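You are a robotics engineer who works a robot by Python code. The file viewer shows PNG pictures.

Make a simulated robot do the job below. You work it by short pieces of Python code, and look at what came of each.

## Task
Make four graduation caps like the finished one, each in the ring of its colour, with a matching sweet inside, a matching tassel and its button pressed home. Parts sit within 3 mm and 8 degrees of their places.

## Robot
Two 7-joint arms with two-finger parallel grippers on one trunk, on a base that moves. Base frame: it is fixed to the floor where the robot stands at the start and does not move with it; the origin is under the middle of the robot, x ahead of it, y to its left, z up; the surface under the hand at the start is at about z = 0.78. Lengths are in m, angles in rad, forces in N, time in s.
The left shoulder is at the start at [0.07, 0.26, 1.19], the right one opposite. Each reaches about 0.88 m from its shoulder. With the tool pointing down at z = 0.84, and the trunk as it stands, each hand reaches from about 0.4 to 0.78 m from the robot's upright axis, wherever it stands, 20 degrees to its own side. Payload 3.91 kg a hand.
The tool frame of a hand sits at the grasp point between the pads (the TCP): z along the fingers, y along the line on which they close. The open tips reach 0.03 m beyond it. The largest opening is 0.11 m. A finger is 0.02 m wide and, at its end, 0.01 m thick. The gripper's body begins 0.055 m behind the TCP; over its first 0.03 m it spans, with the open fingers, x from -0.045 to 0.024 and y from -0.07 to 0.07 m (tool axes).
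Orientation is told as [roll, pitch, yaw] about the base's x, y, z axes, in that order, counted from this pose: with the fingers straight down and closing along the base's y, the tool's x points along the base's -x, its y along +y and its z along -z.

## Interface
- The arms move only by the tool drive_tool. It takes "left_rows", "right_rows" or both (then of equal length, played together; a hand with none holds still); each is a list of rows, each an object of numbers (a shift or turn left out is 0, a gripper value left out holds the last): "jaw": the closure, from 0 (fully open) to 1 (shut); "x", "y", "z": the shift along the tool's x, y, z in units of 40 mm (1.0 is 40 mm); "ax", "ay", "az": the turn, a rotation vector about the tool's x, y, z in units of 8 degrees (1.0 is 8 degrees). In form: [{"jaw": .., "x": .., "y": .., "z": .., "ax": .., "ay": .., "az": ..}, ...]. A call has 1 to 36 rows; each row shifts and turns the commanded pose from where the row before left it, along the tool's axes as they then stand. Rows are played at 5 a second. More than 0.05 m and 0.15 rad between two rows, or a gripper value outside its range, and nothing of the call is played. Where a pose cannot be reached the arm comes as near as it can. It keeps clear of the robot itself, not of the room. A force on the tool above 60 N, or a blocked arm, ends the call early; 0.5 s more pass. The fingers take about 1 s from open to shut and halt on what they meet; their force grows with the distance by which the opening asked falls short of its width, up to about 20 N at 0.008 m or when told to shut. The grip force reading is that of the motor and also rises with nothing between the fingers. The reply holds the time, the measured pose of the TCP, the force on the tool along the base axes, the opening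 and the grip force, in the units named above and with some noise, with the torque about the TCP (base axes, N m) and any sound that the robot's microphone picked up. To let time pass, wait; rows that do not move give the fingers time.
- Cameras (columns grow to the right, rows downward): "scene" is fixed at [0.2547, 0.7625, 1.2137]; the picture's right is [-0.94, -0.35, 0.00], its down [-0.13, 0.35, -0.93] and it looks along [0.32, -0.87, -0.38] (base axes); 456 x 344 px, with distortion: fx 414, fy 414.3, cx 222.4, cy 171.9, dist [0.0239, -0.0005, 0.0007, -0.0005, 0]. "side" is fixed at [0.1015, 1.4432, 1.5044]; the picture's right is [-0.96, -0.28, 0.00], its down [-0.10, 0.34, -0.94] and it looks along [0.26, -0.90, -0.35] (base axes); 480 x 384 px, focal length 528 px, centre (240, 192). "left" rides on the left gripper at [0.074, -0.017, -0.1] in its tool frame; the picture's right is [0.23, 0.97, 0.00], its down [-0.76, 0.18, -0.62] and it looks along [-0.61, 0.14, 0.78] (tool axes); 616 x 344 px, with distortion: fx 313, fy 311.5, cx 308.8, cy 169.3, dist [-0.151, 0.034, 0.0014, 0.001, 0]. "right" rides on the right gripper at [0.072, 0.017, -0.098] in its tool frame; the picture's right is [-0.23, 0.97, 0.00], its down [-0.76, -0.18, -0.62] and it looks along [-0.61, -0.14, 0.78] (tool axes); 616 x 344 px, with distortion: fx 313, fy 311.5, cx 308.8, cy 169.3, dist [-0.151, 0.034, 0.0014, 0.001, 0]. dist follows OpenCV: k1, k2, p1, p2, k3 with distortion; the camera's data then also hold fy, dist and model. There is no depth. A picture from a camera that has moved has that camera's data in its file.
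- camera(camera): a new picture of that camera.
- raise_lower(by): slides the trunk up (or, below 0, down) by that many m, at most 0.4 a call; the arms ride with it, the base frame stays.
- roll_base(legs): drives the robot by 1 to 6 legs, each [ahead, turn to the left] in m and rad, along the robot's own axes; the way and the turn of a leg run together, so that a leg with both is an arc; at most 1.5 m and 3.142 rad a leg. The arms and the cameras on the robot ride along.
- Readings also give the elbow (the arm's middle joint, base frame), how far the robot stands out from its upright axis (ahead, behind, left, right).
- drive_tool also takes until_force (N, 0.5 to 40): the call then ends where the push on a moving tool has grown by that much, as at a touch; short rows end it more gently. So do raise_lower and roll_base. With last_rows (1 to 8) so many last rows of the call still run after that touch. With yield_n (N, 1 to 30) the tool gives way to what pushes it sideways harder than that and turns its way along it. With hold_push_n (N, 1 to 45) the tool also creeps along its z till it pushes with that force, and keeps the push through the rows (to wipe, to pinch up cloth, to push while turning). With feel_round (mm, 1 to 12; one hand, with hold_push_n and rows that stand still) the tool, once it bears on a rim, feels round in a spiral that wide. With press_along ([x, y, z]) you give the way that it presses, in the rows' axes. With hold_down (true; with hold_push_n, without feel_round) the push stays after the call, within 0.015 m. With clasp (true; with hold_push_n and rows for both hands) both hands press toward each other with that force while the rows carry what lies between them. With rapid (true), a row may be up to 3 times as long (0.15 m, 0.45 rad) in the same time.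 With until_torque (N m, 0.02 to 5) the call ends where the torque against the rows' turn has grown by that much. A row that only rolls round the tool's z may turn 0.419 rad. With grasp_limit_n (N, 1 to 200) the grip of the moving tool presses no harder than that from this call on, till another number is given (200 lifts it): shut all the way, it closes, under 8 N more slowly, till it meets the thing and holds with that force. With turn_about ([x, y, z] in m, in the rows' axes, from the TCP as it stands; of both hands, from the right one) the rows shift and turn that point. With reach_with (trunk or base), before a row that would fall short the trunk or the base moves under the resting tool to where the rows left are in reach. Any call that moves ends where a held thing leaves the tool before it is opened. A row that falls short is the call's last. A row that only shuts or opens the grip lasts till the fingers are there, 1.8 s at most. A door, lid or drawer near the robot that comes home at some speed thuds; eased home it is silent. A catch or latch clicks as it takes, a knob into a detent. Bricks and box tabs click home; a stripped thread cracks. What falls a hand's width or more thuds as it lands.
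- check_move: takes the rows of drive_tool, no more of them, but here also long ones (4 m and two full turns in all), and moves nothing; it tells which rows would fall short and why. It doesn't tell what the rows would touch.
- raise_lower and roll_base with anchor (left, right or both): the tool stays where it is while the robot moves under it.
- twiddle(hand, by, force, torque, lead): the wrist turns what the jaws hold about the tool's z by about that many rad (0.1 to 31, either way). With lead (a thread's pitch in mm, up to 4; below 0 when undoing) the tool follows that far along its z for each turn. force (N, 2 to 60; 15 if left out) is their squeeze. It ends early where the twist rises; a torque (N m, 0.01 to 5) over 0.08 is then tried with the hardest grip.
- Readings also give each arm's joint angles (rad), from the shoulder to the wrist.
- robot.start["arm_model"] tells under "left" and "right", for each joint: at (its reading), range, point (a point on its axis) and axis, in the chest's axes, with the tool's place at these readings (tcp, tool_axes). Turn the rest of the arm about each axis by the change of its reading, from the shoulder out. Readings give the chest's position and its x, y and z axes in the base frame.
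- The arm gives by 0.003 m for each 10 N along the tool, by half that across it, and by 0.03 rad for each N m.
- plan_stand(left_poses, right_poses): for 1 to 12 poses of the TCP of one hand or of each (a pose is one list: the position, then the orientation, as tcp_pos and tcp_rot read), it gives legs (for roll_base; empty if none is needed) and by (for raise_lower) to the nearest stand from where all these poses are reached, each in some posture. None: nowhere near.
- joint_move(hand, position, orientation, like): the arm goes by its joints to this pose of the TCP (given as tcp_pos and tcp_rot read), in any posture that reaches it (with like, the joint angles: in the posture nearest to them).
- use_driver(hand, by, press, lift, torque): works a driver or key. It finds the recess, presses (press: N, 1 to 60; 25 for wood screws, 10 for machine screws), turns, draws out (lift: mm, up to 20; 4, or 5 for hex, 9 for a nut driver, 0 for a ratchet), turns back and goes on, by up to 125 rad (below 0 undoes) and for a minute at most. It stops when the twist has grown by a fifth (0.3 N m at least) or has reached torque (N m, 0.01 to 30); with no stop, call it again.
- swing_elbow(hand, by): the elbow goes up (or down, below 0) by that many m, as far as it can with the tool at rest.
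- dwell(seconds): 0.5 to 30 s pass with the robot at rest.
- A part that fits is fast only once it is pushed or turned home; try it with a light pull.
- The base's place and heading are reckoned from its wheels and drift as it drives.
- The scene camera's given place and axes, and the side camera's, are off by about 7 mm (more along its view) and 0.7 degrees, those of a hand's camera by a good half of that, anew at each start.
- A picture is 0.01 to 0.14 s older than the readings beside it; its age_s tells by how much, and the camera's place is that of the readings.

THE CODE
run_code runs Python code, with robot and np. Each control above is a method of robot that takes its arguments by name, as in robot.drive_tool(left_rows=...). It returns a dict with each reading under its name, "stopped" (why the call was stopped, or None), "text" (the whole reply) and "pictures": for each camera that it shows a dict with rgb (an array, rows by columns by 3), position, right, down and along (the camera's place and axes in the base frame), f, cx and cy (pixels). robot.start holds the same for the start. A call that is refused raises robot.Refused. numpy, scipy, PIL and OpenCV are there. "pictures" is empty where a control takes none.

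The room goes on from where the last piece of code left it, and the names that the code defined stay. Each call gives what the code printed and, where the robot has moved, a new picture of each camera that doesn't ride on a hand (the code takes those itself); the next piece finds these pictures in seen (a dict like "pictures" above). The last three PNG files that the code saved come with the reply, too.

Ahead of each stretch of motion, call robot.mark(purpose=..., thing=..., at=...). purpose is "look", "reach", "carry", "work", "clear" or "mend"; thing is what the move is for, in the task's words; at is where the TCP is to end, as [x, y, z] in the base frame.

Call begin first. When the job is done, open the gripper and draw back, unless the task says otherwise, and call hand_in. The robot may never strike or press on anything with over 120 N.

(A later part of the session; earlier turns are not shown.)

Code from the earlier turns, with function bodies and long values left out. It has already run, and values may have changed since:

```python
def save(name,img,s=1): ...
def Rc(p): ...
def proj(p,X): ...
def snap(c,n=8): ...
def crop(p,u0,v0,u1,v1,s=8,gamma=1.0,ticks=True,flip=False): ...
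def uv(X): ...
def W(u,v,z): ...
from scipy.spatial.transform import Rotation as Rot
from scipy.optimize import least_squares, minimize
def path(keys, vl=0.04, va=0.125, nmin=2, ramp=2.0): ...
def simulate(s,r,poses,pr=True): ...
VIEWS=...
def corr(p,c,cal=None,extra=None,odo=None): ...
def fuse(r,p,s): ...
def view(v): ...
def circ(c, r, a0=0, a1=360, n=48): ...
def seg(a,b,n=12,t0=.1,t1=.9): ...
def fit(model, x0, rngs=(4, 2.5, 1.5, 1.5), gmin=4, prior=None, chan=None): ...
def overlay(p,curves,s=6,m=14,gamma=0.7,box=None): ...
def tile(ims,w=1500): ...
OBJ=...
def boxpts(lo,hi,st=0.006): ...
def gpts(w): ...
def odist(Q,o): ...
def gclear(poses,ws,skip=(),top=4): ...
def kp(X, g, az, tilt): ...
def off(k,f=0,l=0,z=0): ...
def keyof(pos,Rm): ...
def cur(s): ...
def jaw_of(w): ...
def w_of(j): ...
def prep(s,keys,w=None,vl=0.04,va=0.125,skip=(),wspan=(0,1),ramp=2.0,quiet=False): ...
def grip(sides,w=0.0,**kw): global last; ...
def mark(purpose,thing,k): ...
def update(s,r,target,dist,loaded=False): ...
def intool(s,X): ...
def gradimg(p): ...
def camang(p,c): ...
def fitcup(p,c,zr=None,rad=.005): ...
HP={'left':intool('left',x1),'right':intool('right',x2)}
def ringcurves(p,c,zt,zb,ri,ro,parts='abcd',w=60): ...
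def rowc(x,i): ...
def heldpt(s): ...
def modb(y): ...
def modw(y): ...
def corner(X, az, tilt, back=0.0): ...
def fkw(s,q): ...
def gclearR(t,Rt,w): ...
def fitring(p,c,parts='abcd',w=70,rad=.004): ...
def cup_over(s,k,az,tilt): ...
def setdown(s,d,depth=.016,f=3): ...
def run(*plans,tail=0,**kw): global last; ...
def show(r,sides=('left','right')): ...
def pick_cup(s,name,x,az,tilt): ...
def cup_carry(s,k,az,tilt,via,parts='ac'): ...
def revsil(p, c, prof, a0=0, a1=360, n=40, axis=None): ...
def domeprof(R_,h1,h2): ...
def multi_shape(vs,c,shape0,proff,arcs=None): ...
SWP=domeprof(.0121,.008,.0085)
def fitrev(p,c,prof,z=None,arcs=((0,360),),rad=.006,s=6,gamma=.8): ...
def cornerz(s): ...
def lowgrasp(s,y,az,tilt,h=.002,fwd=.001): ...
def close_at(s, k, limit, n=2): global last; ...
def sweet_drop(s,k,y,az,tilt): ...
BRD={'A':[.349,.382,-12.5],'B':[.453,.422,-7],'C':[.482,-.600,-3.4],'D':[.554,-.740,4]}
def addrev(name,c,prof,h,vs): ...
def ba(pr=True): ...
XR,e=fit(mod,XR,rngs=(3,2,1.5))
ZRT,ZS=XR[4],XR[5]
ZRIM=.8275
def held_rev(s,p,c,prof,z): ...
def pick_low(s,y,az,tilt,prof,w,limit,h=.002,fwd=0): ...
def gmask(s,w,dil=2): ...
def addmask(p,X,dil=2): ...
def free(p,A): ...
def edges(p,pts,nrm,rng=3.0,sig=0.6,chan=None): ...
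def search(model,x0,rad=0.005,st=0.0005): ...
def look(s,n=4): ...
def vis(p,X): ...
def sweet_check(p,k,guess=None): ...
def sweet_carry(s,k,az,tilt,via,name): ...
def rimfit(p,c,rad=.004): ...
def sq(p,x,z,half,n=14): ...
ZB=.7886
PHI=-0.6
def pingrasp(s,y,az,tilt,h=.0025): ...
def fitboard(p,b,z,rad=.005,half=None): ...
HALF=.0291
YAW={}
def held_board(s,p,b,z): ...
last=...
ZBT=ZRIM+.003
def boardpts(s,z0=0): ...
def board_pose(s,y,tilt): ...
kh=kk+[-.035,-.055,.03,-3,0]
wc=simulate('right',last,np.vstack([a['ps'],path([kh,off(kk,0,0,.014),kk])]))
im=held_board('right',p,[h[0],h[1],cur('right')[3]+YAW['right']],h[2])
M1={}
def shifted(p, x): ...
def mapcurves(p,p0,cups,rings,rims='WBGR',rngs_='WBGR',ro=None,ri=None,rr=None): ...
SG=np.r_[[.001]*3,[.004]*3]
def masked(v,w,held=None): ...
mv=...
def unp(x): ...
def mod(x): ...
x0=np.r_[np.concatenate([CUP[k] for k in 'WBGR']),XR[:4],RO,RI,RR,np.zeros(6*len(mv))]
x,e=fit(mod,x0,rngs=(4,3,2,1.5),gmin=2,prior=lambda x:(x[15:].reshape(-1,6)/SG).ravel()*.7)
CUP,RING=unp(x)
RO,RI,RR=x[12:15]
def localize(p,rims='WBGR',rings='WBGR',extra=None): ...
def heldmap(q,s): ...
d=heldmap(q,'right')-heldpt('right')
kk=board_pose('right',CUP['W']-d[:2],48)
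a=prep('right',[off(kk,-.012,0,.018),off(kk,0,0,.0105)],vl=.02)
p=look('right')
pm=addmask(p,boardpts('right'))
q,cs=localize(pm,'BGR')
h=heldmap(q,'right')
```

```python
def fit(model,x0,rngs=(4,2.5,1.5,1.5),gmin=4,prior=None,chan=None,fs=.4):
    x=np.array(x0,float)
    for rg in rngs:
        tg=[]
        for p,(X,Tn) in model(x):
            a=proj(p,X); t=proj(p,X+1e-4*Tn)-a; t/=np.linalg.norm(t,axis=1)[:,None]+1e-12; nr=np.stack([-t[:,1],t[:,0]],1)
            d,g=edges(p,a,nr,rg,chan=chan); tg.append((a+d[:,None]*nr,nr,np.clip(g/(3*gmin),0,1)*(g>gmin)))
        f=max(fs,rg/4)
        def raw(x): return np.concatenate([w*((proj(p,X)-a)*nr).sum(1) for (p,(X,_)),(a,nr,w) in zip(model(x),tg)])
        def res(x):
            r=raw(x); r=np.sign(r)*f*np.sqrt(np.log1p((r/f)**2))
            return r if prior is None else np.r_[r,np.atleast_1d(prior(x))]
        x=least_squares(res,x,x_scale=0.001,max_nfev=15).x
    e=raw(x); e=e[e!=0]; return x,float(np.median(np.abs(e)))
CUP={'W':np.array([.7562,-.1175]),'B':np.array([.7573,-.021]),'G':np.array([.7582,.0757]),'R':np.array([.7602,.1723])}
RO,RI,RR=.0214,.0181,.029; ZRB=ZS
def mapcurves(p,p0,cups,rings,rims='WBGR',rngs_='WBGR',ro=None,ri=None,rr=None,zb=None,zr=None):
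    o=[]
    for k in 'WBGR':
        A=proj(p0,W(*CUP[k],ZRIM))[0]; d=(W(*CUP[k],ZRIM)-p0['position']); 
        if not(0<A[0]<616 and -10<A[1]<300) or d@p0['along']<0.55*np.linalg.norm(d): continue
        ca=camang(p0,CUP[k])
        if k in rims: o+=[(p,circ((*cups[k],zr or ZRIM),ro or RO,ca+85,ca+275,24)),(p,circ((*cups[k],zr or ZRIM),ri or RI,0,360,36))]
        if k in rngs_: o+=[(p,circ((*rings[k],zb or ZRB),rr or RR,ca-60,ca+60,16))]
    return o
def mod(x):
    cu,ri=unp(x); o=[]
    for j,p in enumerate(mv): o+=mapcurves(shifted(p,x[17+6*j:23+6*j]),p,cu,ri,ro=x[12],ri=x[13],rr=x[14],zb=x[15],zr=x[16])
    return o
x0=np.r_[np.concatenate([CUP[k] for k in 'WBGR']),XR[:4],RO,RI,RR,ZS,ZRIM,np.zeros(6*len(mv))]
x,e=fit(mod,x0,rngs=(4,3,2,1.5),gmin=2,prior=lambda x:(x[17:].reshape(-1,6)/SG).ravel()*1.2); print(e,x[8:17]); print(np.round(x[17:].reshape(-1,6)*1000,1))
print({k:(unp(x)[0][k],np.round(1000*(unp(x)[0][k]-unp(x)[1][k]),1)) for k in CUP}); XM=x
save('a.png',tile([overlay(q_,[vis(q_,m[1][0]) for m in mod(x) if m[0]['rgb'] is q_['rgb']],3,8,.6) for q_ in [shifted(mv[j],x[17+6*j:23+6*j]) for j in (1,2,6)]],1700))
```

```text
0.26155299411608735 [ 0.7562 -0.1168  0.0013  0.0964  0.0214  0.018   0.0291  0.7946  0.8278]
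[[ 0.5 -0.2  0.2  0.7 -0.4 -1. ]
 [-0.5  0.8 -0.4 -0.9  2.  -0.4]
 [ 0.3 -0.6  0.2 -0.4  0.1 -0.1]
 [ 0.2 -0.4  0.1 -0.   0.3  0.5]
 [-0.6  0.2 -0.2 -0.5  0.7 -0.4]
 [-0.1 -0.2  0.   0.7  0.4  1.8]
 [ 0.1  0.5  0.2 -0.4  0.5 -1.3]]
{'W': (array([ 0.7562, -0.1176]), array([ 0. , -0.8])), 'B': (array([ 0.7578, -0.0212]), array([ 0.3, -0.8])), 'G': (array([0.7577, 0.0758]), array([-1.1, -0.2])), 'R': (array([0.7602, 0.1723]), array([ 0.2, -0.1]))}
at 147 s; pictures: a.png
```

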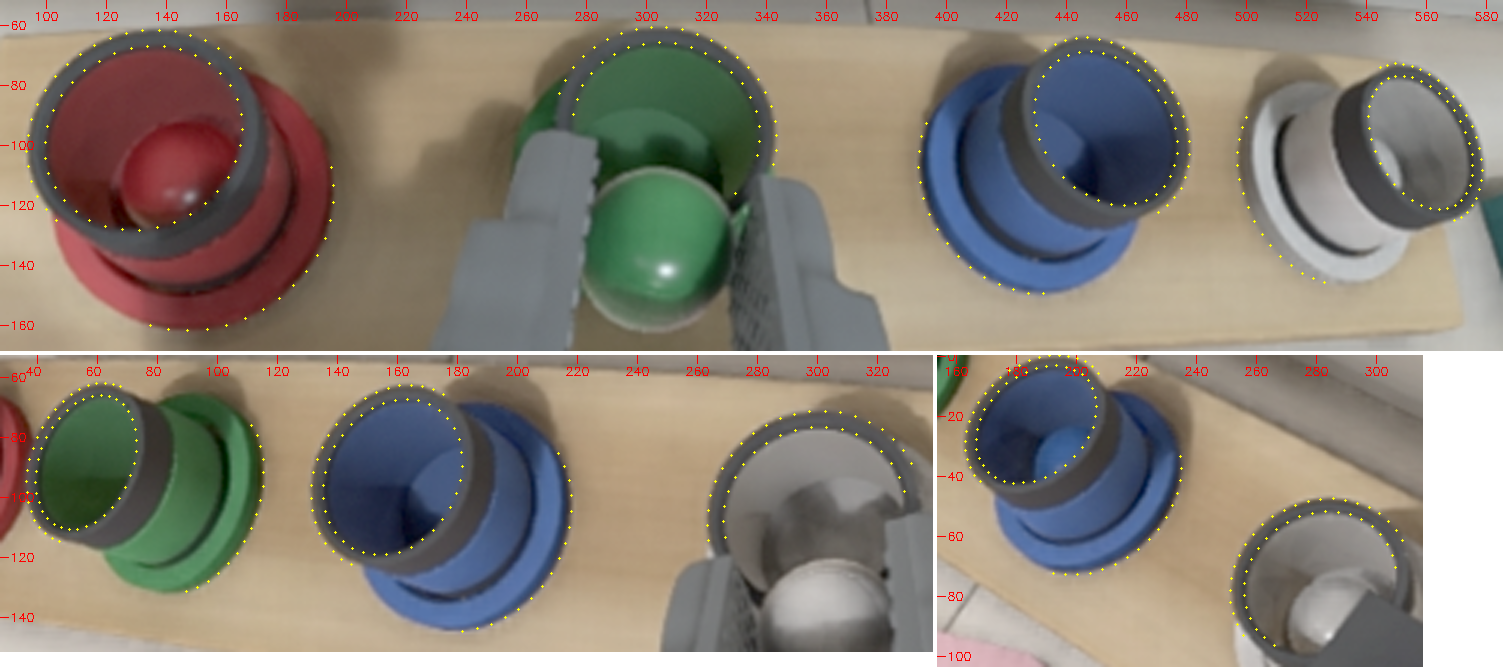

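```python
CUP,RING=unp(XM); RO,RI,RR,ZRB,ZRIM=XM[12:17]; ZBT=ZRIM+.003
def localize(p,rims='WBGR',rings='WBGR',extra=None):
    m=lambda x: mapcurves(shifted(p,x),p,CUP,RING,rims,rings)+(extra(shifted(p,x)) if extra else [])
    x,e=fit(m,np.zeros(6),rngs=(4,3,2,1.5),gmin=2,prior=lambda x:x/SG*1.2); print('   loc',np.round(1000*uv(x[:3]),1),np.round(1000*x[3:],1),round(e,2)); q=shifted(p,x)
    return q,[vis(q,c[1][0]) for c in m(x)]
q,cs=localize(pm,'BGR'); h=heldmap(q,'right'); d=CUP['W']-h[:2]; print('board',h,'cup-board mm',1000*d)
im=overlay(q,cs,3,20,.6)
k0=cur('right'); k1=k0+[d[0],d[1],-.001,0,0]
a=prep('right',[k1,off(k1,0,0,-.004),off(k1,0,0,-.014)],vl=.003,quiet=True); r=run(a,until_force=3); print('board top',heldpt('right'))
p=look('right'); h=heldpt('right'); im2=held_board('right',p,[h[0],h[1],cur('right')[3]+YAW['right']],h[2])
pm=addmask(p,boardpts('right')); q,cs=localize(pm,'BGR'); h=heldmap(q,'right'); print('board',h,'cup-board mm',1000*(CUP['W']-h[:2]))
Sa=corr(snap('scene',8),'scene')
save('a.png',tile([im,im2,crop(Sa,175,115,260,175,10,.6)]))
```

```text
loc [ 1.4 -0.7 -0.2] [-1.8 -0.  -1.4] 0.27
board [ 0.7513 -0.1199  0.8408] cup-board mm [4.8831 2.3502]
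t 149.2 stopped: stopped in row 9 (right hand): the force on the tool changed by as much as was asked; the comma chest z 1.0937
  right [ 0.7441 -0.1274  0.8605 45.9983 47.9567] F [0.2, -0.9, 0.4] open 0.0047 grip 17.7 q [ 1.44  0.61 -1.52  1.34 -0.68 -0.06 -1.64] elb [ 0.43 -0.42  1.05]
   resid right [ 0.1  0.6 -0. ] mrad [ 0.8 -0.3  5. ]
board top [ 0.7548 -0.1166  0.8302]
right board [ 0.7548 -0.1166 89.3379] 0.17 [-0.0126 -0.0001  0.0323] yaw in hand 43.535670330351586
   loc [ 1.2 -0.5 -0.1] [-1.  -0.1  1.3] 0.4
board [ 0.7559 -0.1172  0.8301] cup-board mm [ 0.3085 -0.4136]
at 149 s; pictures: scene, side, a.png
```

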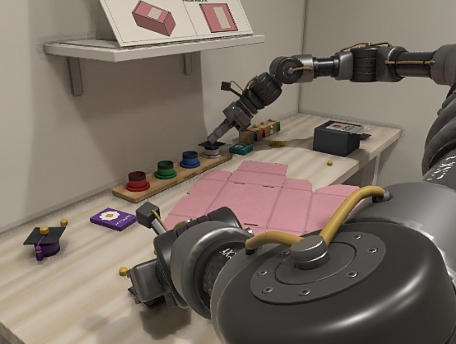

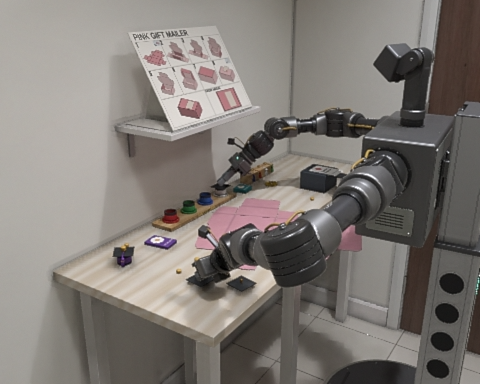

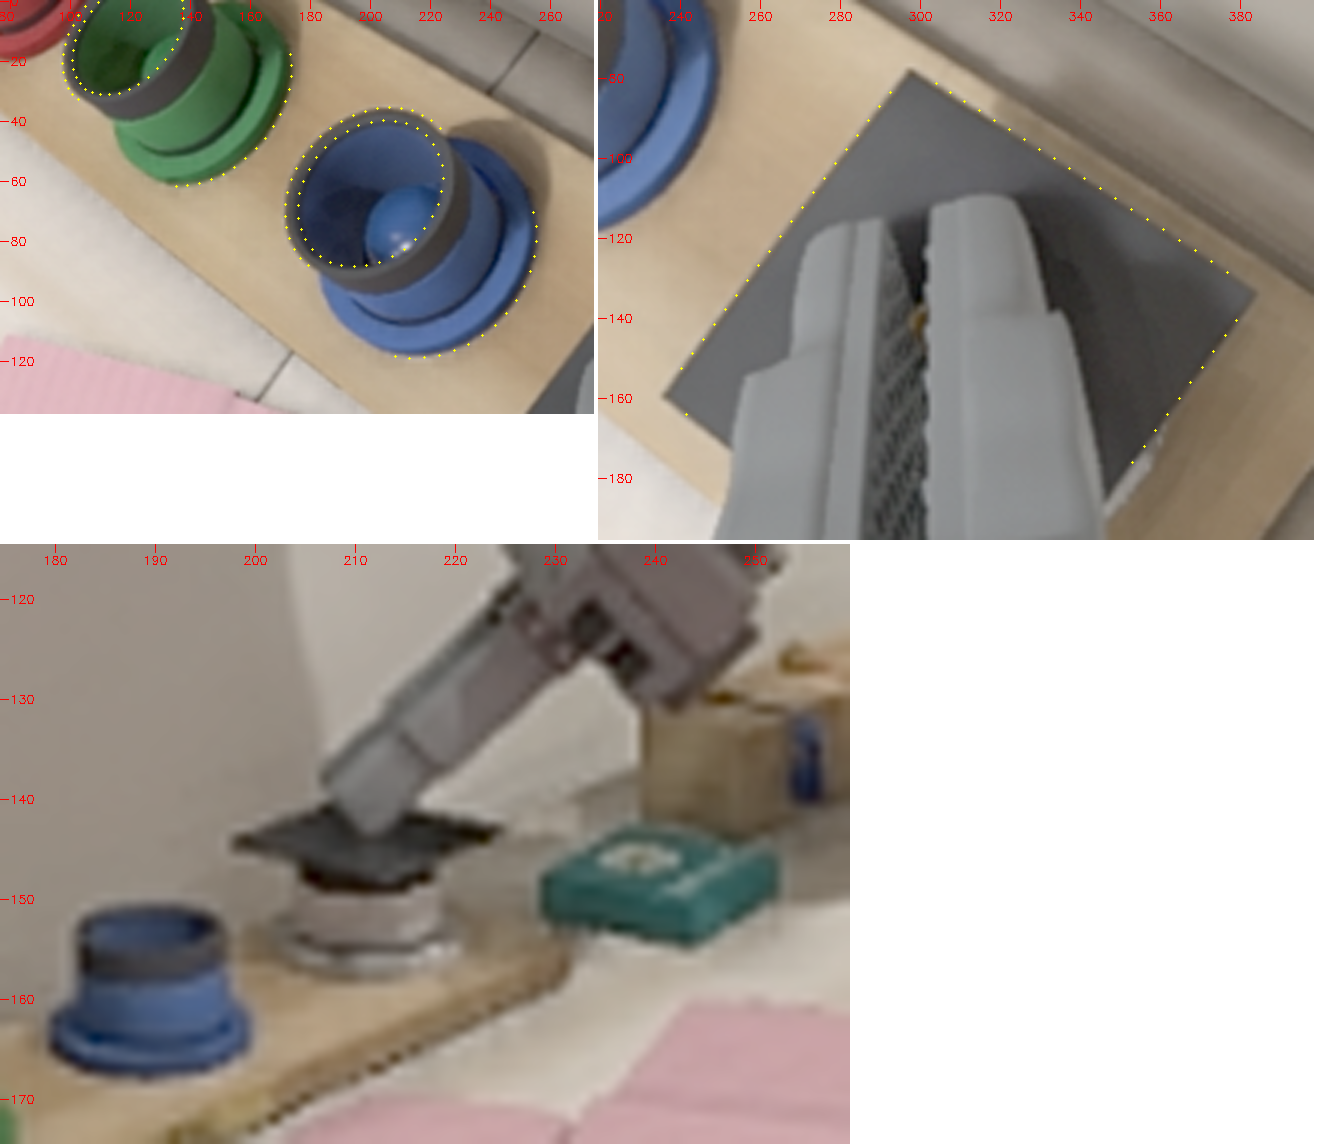

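```python
CAP={'W':[*h[:2],PHI]}; ZBT=.8302
def capobs(k): OBJ['cap'+k]=('b',(CUP[k][0]-.029,CUP[k][1]-.029,ZBT-.003),(CUP[k][0]+.029,CUP[k][1]+.029,ZBT)); OBJ['cpin'+k]=('c',*CUP[k],.003,ZBT+.012)
capobs('W')
k0=cur('right'); kC=pingrasp('right',BRD['C'],8,48,h=.0035)
mark('clear','board of the white cap',off(kC,-.004,0,.022)); grip(['right'],w=.018)
a=prep('right',[off(k0,-.008,0,.022),(.65,-.30,.905,28,48),(.58,-.50,.92,14,48),off(kC,-.004,0,.06),off(kC,-.004,0,.022)])
print(gclear([kC],.018)); simulate('right',last,np.vstack([a['ps'],path([off(kC,-.004,0,.022),kC,off(kC,0,0,.07),(.6,-.45,.92,10,48),(.74,-.03,.875,11,48)])])[::2])
kk=board_pose('left',CUP['G'],50); print(kk)
b=prep('left',[off(cur('left'),0,0,.05),(.60,.26,.885,-16,50),off(kk,-.02,.015,.022),off(kk,0,0,.012)])
```

```text
t 150.0 stopped:  chest z 1.0938
  right [ 0.7446 -0.13    0.8604 45.9983 47.9567] F [-0.9, 0.3, -0.1] open 0.0189 grip 0.1 q [ 1.44  0.61 -1.52  1.35 -0.68 -0.07 -1.64] elb [ 0.43 -0.42  1.06]
right 18 rows; arm ('shelf', 0.068) hand [('f:cpinW', 5.0), ('f:capW', 13.6), ('f:pinC', 15.2), ('f:cupW', 16.3)]
[('f:brdC', 3.4), ('f:pinC', 6.0), ('f:table', 12.5), ('b:table', 42.9)]
0 [ 0.743 -0.129  0.871 45.802 47.971] e 0.000 [ 1.46  0.62 -1.52  1.36 -0.7  -0.07 -1.63] [ 0.43 -0.42  1.06] ('shelf', 0.068)
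3 [ 0.642 -0.321  0.907 26.257 48.   ] e 0.000 [ 1.47  1.15 -1.46  1.89 -0.8  -0.28 -1.35] [ 0.29 -0.57  1.08] ('box', 0.078)
6 [ 0.549 -0.535  0.916 11.892 48.   ] e 0.000 [ 1.45  1.62 -1.46  1.89 -0.73 -0.1  -1.48] [ 0.13 -0.63  1.1 ] ('rwall', 0.089)
9 [ 0.462 -0.603  0.831  8.    48.   ] e 0.000 [ 1.35  1.82 -1.76  1.88 -0.33 -0.02 -1.64] [ 0.05 -0.63  1.1 ] ('table', 0.073)
12 [ 0.562 -0.503  0.917  9.521 48.   ] e 0.000 [ 1.43  1.56 -1.41  1.95 -0.77 -0.22 -1.36] [ 0.15 -0.63  1.09] ('box', 0.085)
15 [ 0.67  -0.294  0.912 10.629 48.   ] e 0.000 [ 1.48  0.98 -1.41  1.87 -0.99 -0.56 -1.01] [ 0.35 -0.53  1.08] ('box', 0.103)
18 [ 0.732 -0.068  0.882 10.993 48.   ] e 0.000 [ 1.48  0.37 -1.48  1.46 -1.01 -0.73 -0.87] [ 0.46 -0.34  1.06] ('shelf', 0.005)
19 [ 0.74  -0.03   0.875 11.    48.   ] e 0.000 [ 1.47  0.27 -1.49  1.35 -0.98 -0.74 -0.89] [ 0.46 -0.3   1.06] ('shelf', 0.007)
[  0.7411   0.0794   0.86   -12.5127  50.    ]
left 15 rows; arm ('shelf', 0.026) hand [('f:cupG', 17.9), ('f:table', 22.3), ('b:pinA', 28.7), ('b:brdA', 40.5)]
at 150 s; pictures: scene, side
```

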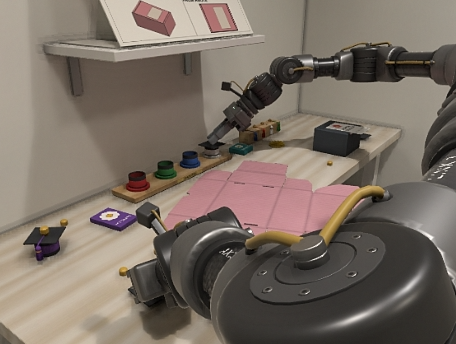

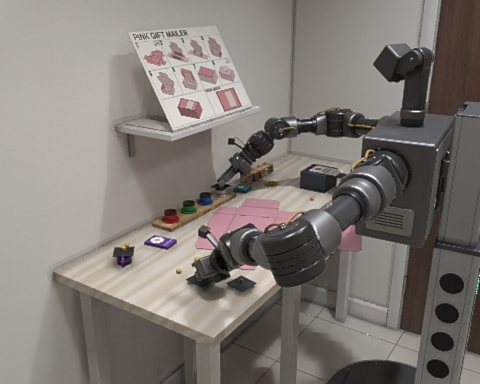

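```python
kC=pingrasp('right',BRD['C'],8,55,h=.0035)
a=prep('right',[off(k0,-.008,0,.022),(.65,-.30,.905,28,50),(.56,-.52,.915,13,54),off(kC,-.004,0,.055),off(kC,-.004,0,.022)])
print(gclear([kC],.018),simulate('right',last,np.vstack([a['ps'],path([off(kC,-.004,0,.022),kC,off(kC,0,0,.07),(.6,-.45,.92,10,55),(.74,-.03,.87,11,55)])]),False))
mark('carry','board for the green cap',kk); run(a,b)
def board_over(s,k,rims):
    p=look(s); h=heldpt(s); im2=held_board(s,p,[h[0],h[1],cur(s)[3]+YAW[s]],h[2])
    pm=addmask(p,boardpts(s)); q,cs=localize(pm,rims); h=heldmap(q,s); d=CUP[k]-h[:2]; print('board',h,'cup-board mm',1000*d)
    return d,h,tile([overlay(q,cs,2,20,.6),im2])
d,h,im=board_over('left','G','RB')
p=look('right'); x,e,c=fitboard(p,BRD['C'],ZB,half=True); print('C',x,e); BRD['C']=list(x[:3])
save('a.png',tile([im,overlay(p,c,4,20,.5)]))
```

```text
right 18 rows; arm ('shelf', 0.068) hand [('f:cpinW', 4.9), ('f:capW', 13.5), ('f:pinC', 15.2), ('f:cupW', 16.2)]
[('f:brdC', 3.3), ('f:pinC', 6.0), ('f:table', 12.4), ('b:table', 32.1)] ('shelf', 0.037)
t 154.1 stopped:  chest z 1.094
  right [ 0.4574 -0.6054  0.8375  8.0726 55.1194] F [1.0, 1.2, -0.2] open 0.0189 grip 0.0 q [ 1.28  1.86 -1.82  1.9  -0.08  0.   -1.67] elb [ 0.04 -0.63  1.11]
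  left [  0.7391   0.0778   0.8717 -12.6045  50.1351] F [0.4, 0.2, 0.5] open 0.0049 grip 19.6 q [ 1.4   0.2  -1.4   1.26 -0.83 -0.7  -1.18] elb [0.42 0.34 1.04]
   resid right [-0.5 -1.8 -1.6] mrad [ 2.  -2.8  1.3]
   resid left [-1.6 -0.2 -0.3] mrad [-4.5  1.  -0.9]
left board [ 0.7569  0.0756 -0.5863] 0.08 [-0.0119 -0.      0.0321] yaw in hand 11.95338017432191
   loc [ 0.2 -0.1  0.2] [-1.   1.   3.3] 0.26
board [0.7571 0.0755 0.8423] cup-board mm [0.5893 0.2713]
C [ 0.4812 -0.5988 -4.1029  0.0294] 0.058699786425588894
at 154 s; pictures: scene, side, a.png
```

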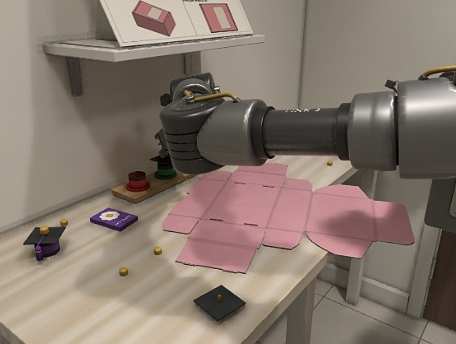

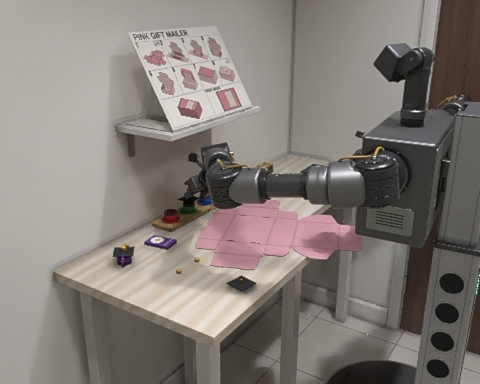

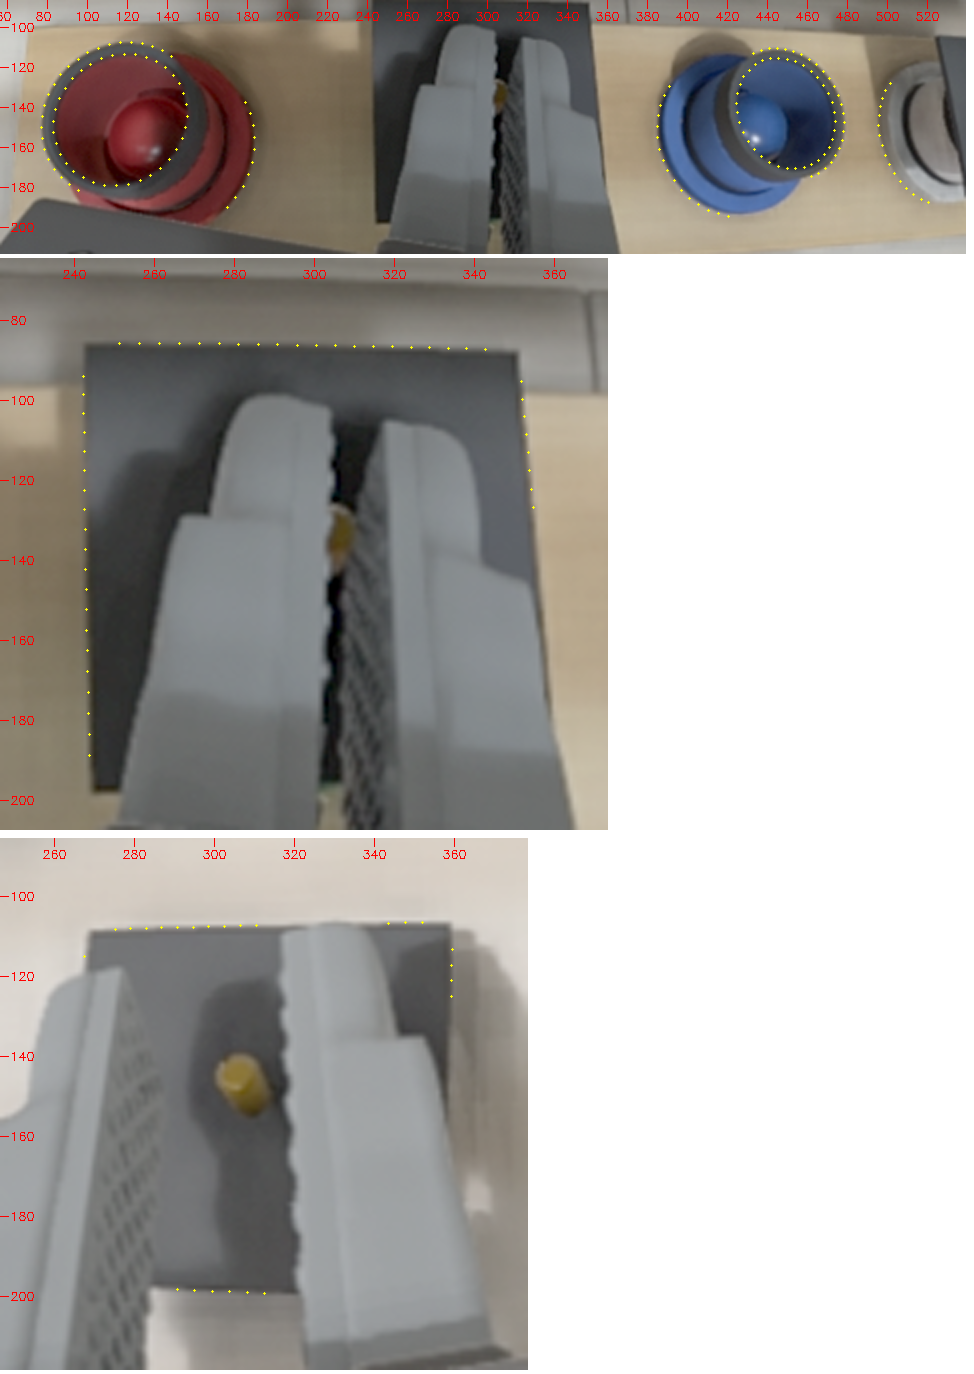

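```python
def board_down(s,k,d,rims):
    k0=cur(s); k1=k0+[d[0],d[1],-.003,0,0]
    a=prep(s,[k1,off(k1,0,0,-.0125)],vl=.003,quiet=True); r=run(a,until_force=3)
    d,h,im=board_over(s,k,rims); ok=bool(r['stopped']) and h[2]<ZBT+.002 and np.linalg.norm(d)<.002
    print('seated',ok); 
    if ok: CAP[k]=[*h[:2],cur(s)[3]+YAW[s]]; capobs(k)
    return ok,im
ok,im=board_down('left','G',d,'RB'); ims=[im]
if ok:
    k0=cur('left'); kA=pingrasp('left',BRD['A'],-38,52,h=.003)
    mark('clear','board of the green cap',off(kA,-.004,0,.022)); grip(['left'],w=.018)
    a=prep('left',[off(k0,-.008,0,.02),(.60,.22,.885,-22,51),(.42,.355,.885,-33,52),off(kA,-.004,0,.022)]); print(gclear([kA],.018))
    kC=pingrasp('right',BRD['C'],8,55,h=.0038)
    b=prep('right',[off(kC,0,0,.012)],vl=.01)
    run(a,b)
    for s,nm in (('left','A'),('right','C')):
        p=look(s); x,e,c=fitboard(p,BRD[nm],ZB,half=True); print(nm,x,e); BRD[nm]=list(x[:3]); ims.append(overlay(p,c,4,20,.5))
save('a.png',tile(ims))
```

```text
t 156.2 stopped: stopped in row 8 (left hand): the force on the tool changed by as much as was asked; the comman chest z 1.0939
  left [  0.7404   0.0789   0.8613 -12.5293  49.9624] F [0.5, -0.2, 1.1] open 0.0049 grip 20.4 q [ 1.39  0.2  -1.42  1.25 -0.8  -0.7  -1.2 ] elb [0.42 0.34 1.03]
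   resid left [ 0.1 -0.2 -0. ] mrad [-2.4  1.7  0.1]
left board [ 0.7576  0.0758 -0.6098] 0.07 [-0.0119 -0.      0.0322] yaw in hand 11.927882616173163
   loc [ 0.9 -0.2 -0.4] [-1.1  0.7  3.8] 0.28
board [0.7585 0.0757 0.8305] cup-board mm [-0.8376  0.1522]
seated True
t 156.8 stopped:  chest z 1.094
  left [  0.7405   0.0786   0.861  -12.5293  49.9624] F [-0.7, -0.3, -0.9] open 0.0189 grip 0.1 q [ 1.39  0.2  -1.42  1.25 -0.8  -0.7  -1.2 ] elb [0.42 0.34 1.03]
left 16 rows; arm ('shelf', 0.029) hand [('f:cpinG', 6.5), ('f:capG', 13.6), ('f:pinA', 14.8), ('f:cupG', 16.3)]
[('f:brdA', 2.8), ('f:pinA', 6.0), ('f:table', 11.9), ('b:table', 36.3)]
right 3 rows; arm ('table', 0.062) hand [('f:pinC', 6.3), ('f:brdC', 15.6), ('f:table', 24.7), ('b:table', 44.4)]
t 160.4 stopped:  chest z 1.0937
  left [  0.3306   0.3945   0.8397 -38.1083  52.0826] F [-0.2, -0.9, 0.6] open 0.0189 grip 0.1 q [ 0.94  1.75 -1.55  2.42 -0.17 -0.11 -1.95] elb [-0.01  0.64  1.12]
  right [ 0.4622 -0.6022  0.8292  8.0726 55.1194] F [-0.1, 0.2, 0.2] open 0.0189 grip 0.0 q [ 1.27  1.83 -1.84  1.88 -0.05 -0.   -1.67] elb [ 0.05 -0.63  1.11]
   resid left [ 1.3 -0.3 -0.1] mrad [ 2.1 -3.5 -3.2]
   resid right [-0.1 -1.2 -0. ] mrad [ 3.1 -2.4  2.3]
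A [  0.347    0.3825 -12.2674   0.0291] 0.04268505446769513
C [ 0.4807 -0.6019 -4.1517  0.0294] 0.07831209321989552
at 160 s; pictures: scene, side, a.png
```

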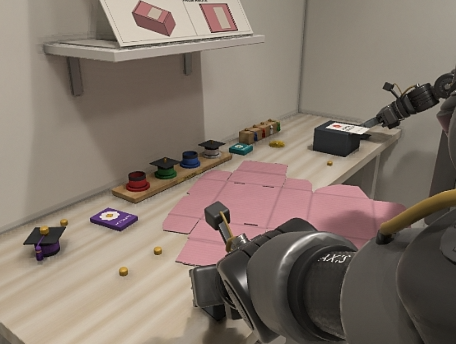

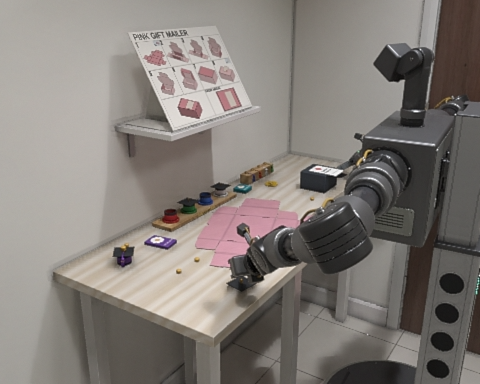

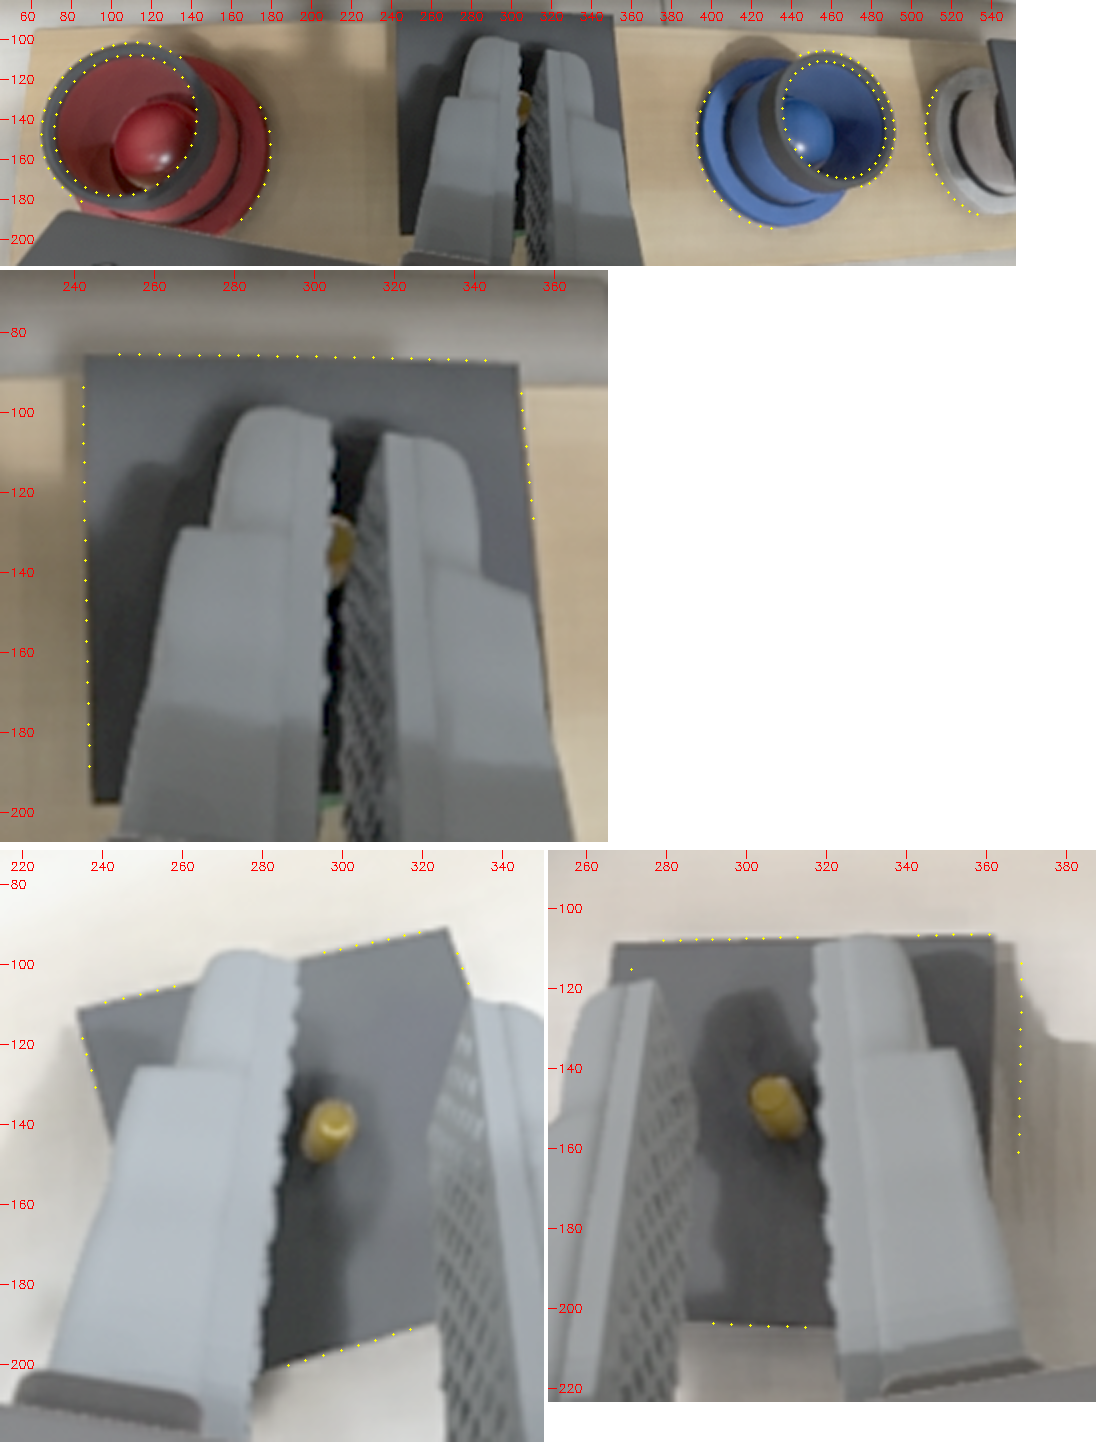

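```python
x,e,c=fitboard(p,[.4809,-.5988,-4.1],ZB,.0005,half=True); print(x,e); BRD['C']=list(x[:3])
kA=pingrasp('left',BRD['A'],-38,52,h=.003); kC=pingrasp('right',BRD['C'],8,55,h=.004)
mark('reach','boards',kA)
a=prep('left',[off(kA,0,0,.012),kA],vl=.008); b=prep('right',[kC],vl=.005)
r=run(a,b,until_force=2.5); print(cornerz('left'),cornerz('right'))
ok=not r['stopped']; ims=[]
for s,nm in (('left','A'),('right','C')):
    p=look(s); x,e,c=fitboard(p,BRD[nm],ZB,.0015); t=intool(s,(*x[:2],ZB+.003)); print(nm,x,e,t); ok&=e<.4 and abs(t[1])<.002; BRD[nm]=list(x); ims.append(overlay(p,c,3,20,.5))
if ok:
    grip(['left','right'],grasp_limit_n=15); ims=[]
    for s,nm in (('left','A'),('right','C')): ims.append(held_board(s,look(s),BRD[nm],ZB))
save('a.png',tile(ims))
```

```text
[ 0.481  -0.5983 -4.0444  0.0294] 0.08045970316275616
left 5 rows; arm ('table', 0.054) hand [('f:brdA', 2.8), ('f:pinA', 5.3), ('f:table', 11.9), ('b:table', 36.3)]
right 5 rows; arm ('table', 0.05) hand [('f:brdC', 3.8), ('f:pinC', 4.5), ('f:table', 12.9), ('b:table', 32.6)]
t 161.9 stopped:  chest z 1.0936
  left [  0.333    0.3943   0.8173 -38.0841  52.0822] F [0.6, 0.3, -0.4] open 0.0189 grip 0.0 q [ 0.91  1.7  -1.6   2.39 -0.1  -0.12 -2.01] elb [0.01 0.64 1.1 ]
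  right [ 0.461  -0.6011  0.8169  8.0726 55.1194] F [-0.2, -0.1, 0.3] open 0.0189 grip 0.1 q [ 1.26  1.82 -1.88  1.87 -0.01 -0.01 -1.68] elb [ 0.05 -0.63  1.1 ]
   resid left [ 0.3  0.8 -0.5] mrad [ 1.  -3.6 -2.5]
   resid right [-0.1 -0.6 -0. ] mrad [ 2.8 -2.5  1.6]
0.7914049884071186 0.7925974734467599
A [  0.3473   0.3824 -12.1603] 0.14327767160994925 [-0.0089  0.0002  0.0302]
C [ 0.4805 -0.5992 -4.2797] 0.15550903680477524 [-0.0104  0.0007  0.0301]
t 163.0 stopped:  chest z 1.0936
  left [  0.3329   0.3946   0.8175 -37.9937  52.0826] F [0.2, 0.9, -0.3] open 0.0048 grip 18.0 q [ 0.91  1.7  -1.6   2.39 -0.1  -0.12 -2.01] elb [0.01 0.64 1.11]
  right [ 0.4611 -0.6011  0.8166  8.0726 55.1194] F [0.2, 0.8, 0.6] open 0.0052 grip 19.4 q [ 1.26  1.81 -1.88  1.87 -0.   -0.01 -1.68] elb [ 0.05 -0.63  1.1 ]
left board [  0.3477   0.3826 -11.9112] 0.19 [-0.0112 -0.0001  0.0322] yaw in hand 26.144031232928306
right board [ 0.4805 -0.5985 -4.4662] 0.15 [-0.0128  0.      0.0319] yaw in hand -12.492969293671862
at 163 s; pictures: scene, side, a.png
```

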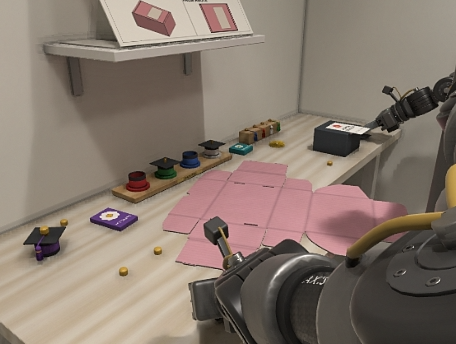

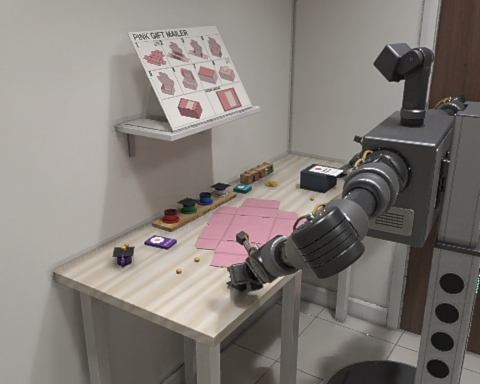

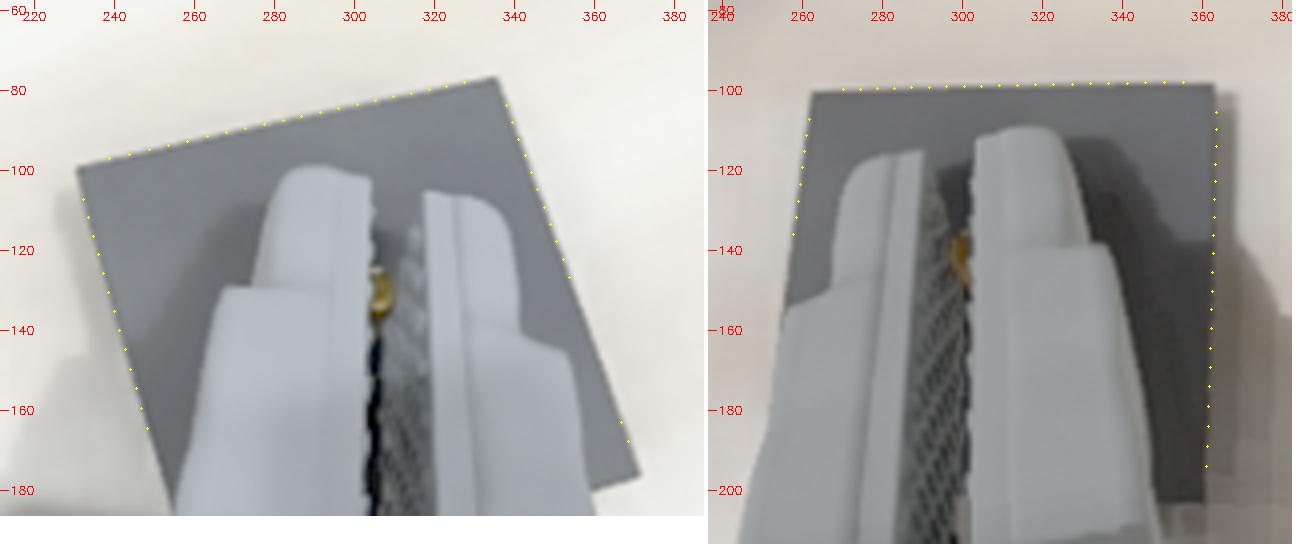

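```python
for n_ in ('brdA','pinA','brdC','pinC'): del OBJ[n_]
def sq(p,x,z,half,n=14,p0=None):
    a=np.radians(x[2]); d=np.array([np.cos(a),np.sin(a)]); l=np.array([-d[1],d[0]]); c=np.array(x[:2]); C=[c+half*(i*d+j*l) for i,j in ((1,1),(1,-1),(-1,-1),(-1,1))]
    o=[]
    for i in range(4):
        m=(C[i]+C[(i+1)%4])/2; zz=z
        if p is not None and (uv(p['position'])[:2]-m)@(m-c)>0: zz=z-.0023
        o.append((p,seg((*C[i],zz),(*C[(i+1)%4],zz),n,.08,.92)))
    return o
def capcurves(ks): return lambda q: sum([sq(q,CAP[k],ZBT,HALF,10) for k in ks],[])
def board_over(s,k,rims,caps=''):
    p=look(s); h=heldpt(s); im2=held_board(s,p,[h[0],h[1],cur(s)[3]+YAW[s]],h[2])
    pm=addmask(p,boardpts(s)); q,cs=localize(pm,rims,extra=capcurves(caps) if caps else None); h=heldmap(q,s); d=CUP[k]-h[:2]; print('board',h,'cup-board mm',1000*d)
    if caps: q2,_=localize(pm,rims); print('   without boards',1000*(CUP[k]-heldmap(q2,s)[:2]))
    return d,h,tile([overlay(q,cs,2,20,.6),im2])
CAP['W']=[.7560,-.1174,-.6]; CAP['G']=[.7581,.0757,-.6]
kk=board_pose('right',CUP['B'],55); print(kk)
a=prep('right',[off(cur('right'),0,0,.06),(.57,-.50,.915,9,55),(.665,-.22,.895,11,55),off(kk,-.025,-.02,.026),off(kk,0,0,.012)])
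mark('carry','board for the blue cap',kk); run(a)
d,h,im=board_over('right','B','R','WG'); save('a.png',im)
```

```text
[ 0.7394 -0.025   0.859  11.893  55.    ]
right 21 rows; arm ('shelf', 0.034) hand [('f:cupB', 18.5), ('f:table', 22.5), ('f:capW', 33.8), ('f:box', 36.7)]
t 167.7 stopped:  chest z 1.0937
  right [ 0.7396 -0.0237  0.8698 11.7014 55.1192] F [-0.2, -0.1, 0.2] open 0.0052 grip 19.9 q [ 1.43  0.31 -1.54  1.43 -0.79 -0.86 -0.98] elb [ 0.46 -0.31  1.05]
   resid right [ 0.4  1.  -1.1] mrad [-4.6 -2.3 -3.3]
right board [ 0.758  -0.0206 -0.5949] 0.1 [-0.0128 -0.0002  0.0319] yaw in hand -12.402507585304807
   loc [ 0.9  0.1 -1.5] [-0.9 -0.6  0.1] 0.25
board [ 0.759  -0.0205  0.8402] cup-board mm [-1.2046 -0.6779]
   loc [ 0.6  0.1 -1. ] [-2.2  0.5 -2.2] 0.22
   without boards [-0.875  -0.5907]
at 168 s; pictures: scene, side, a.png
```

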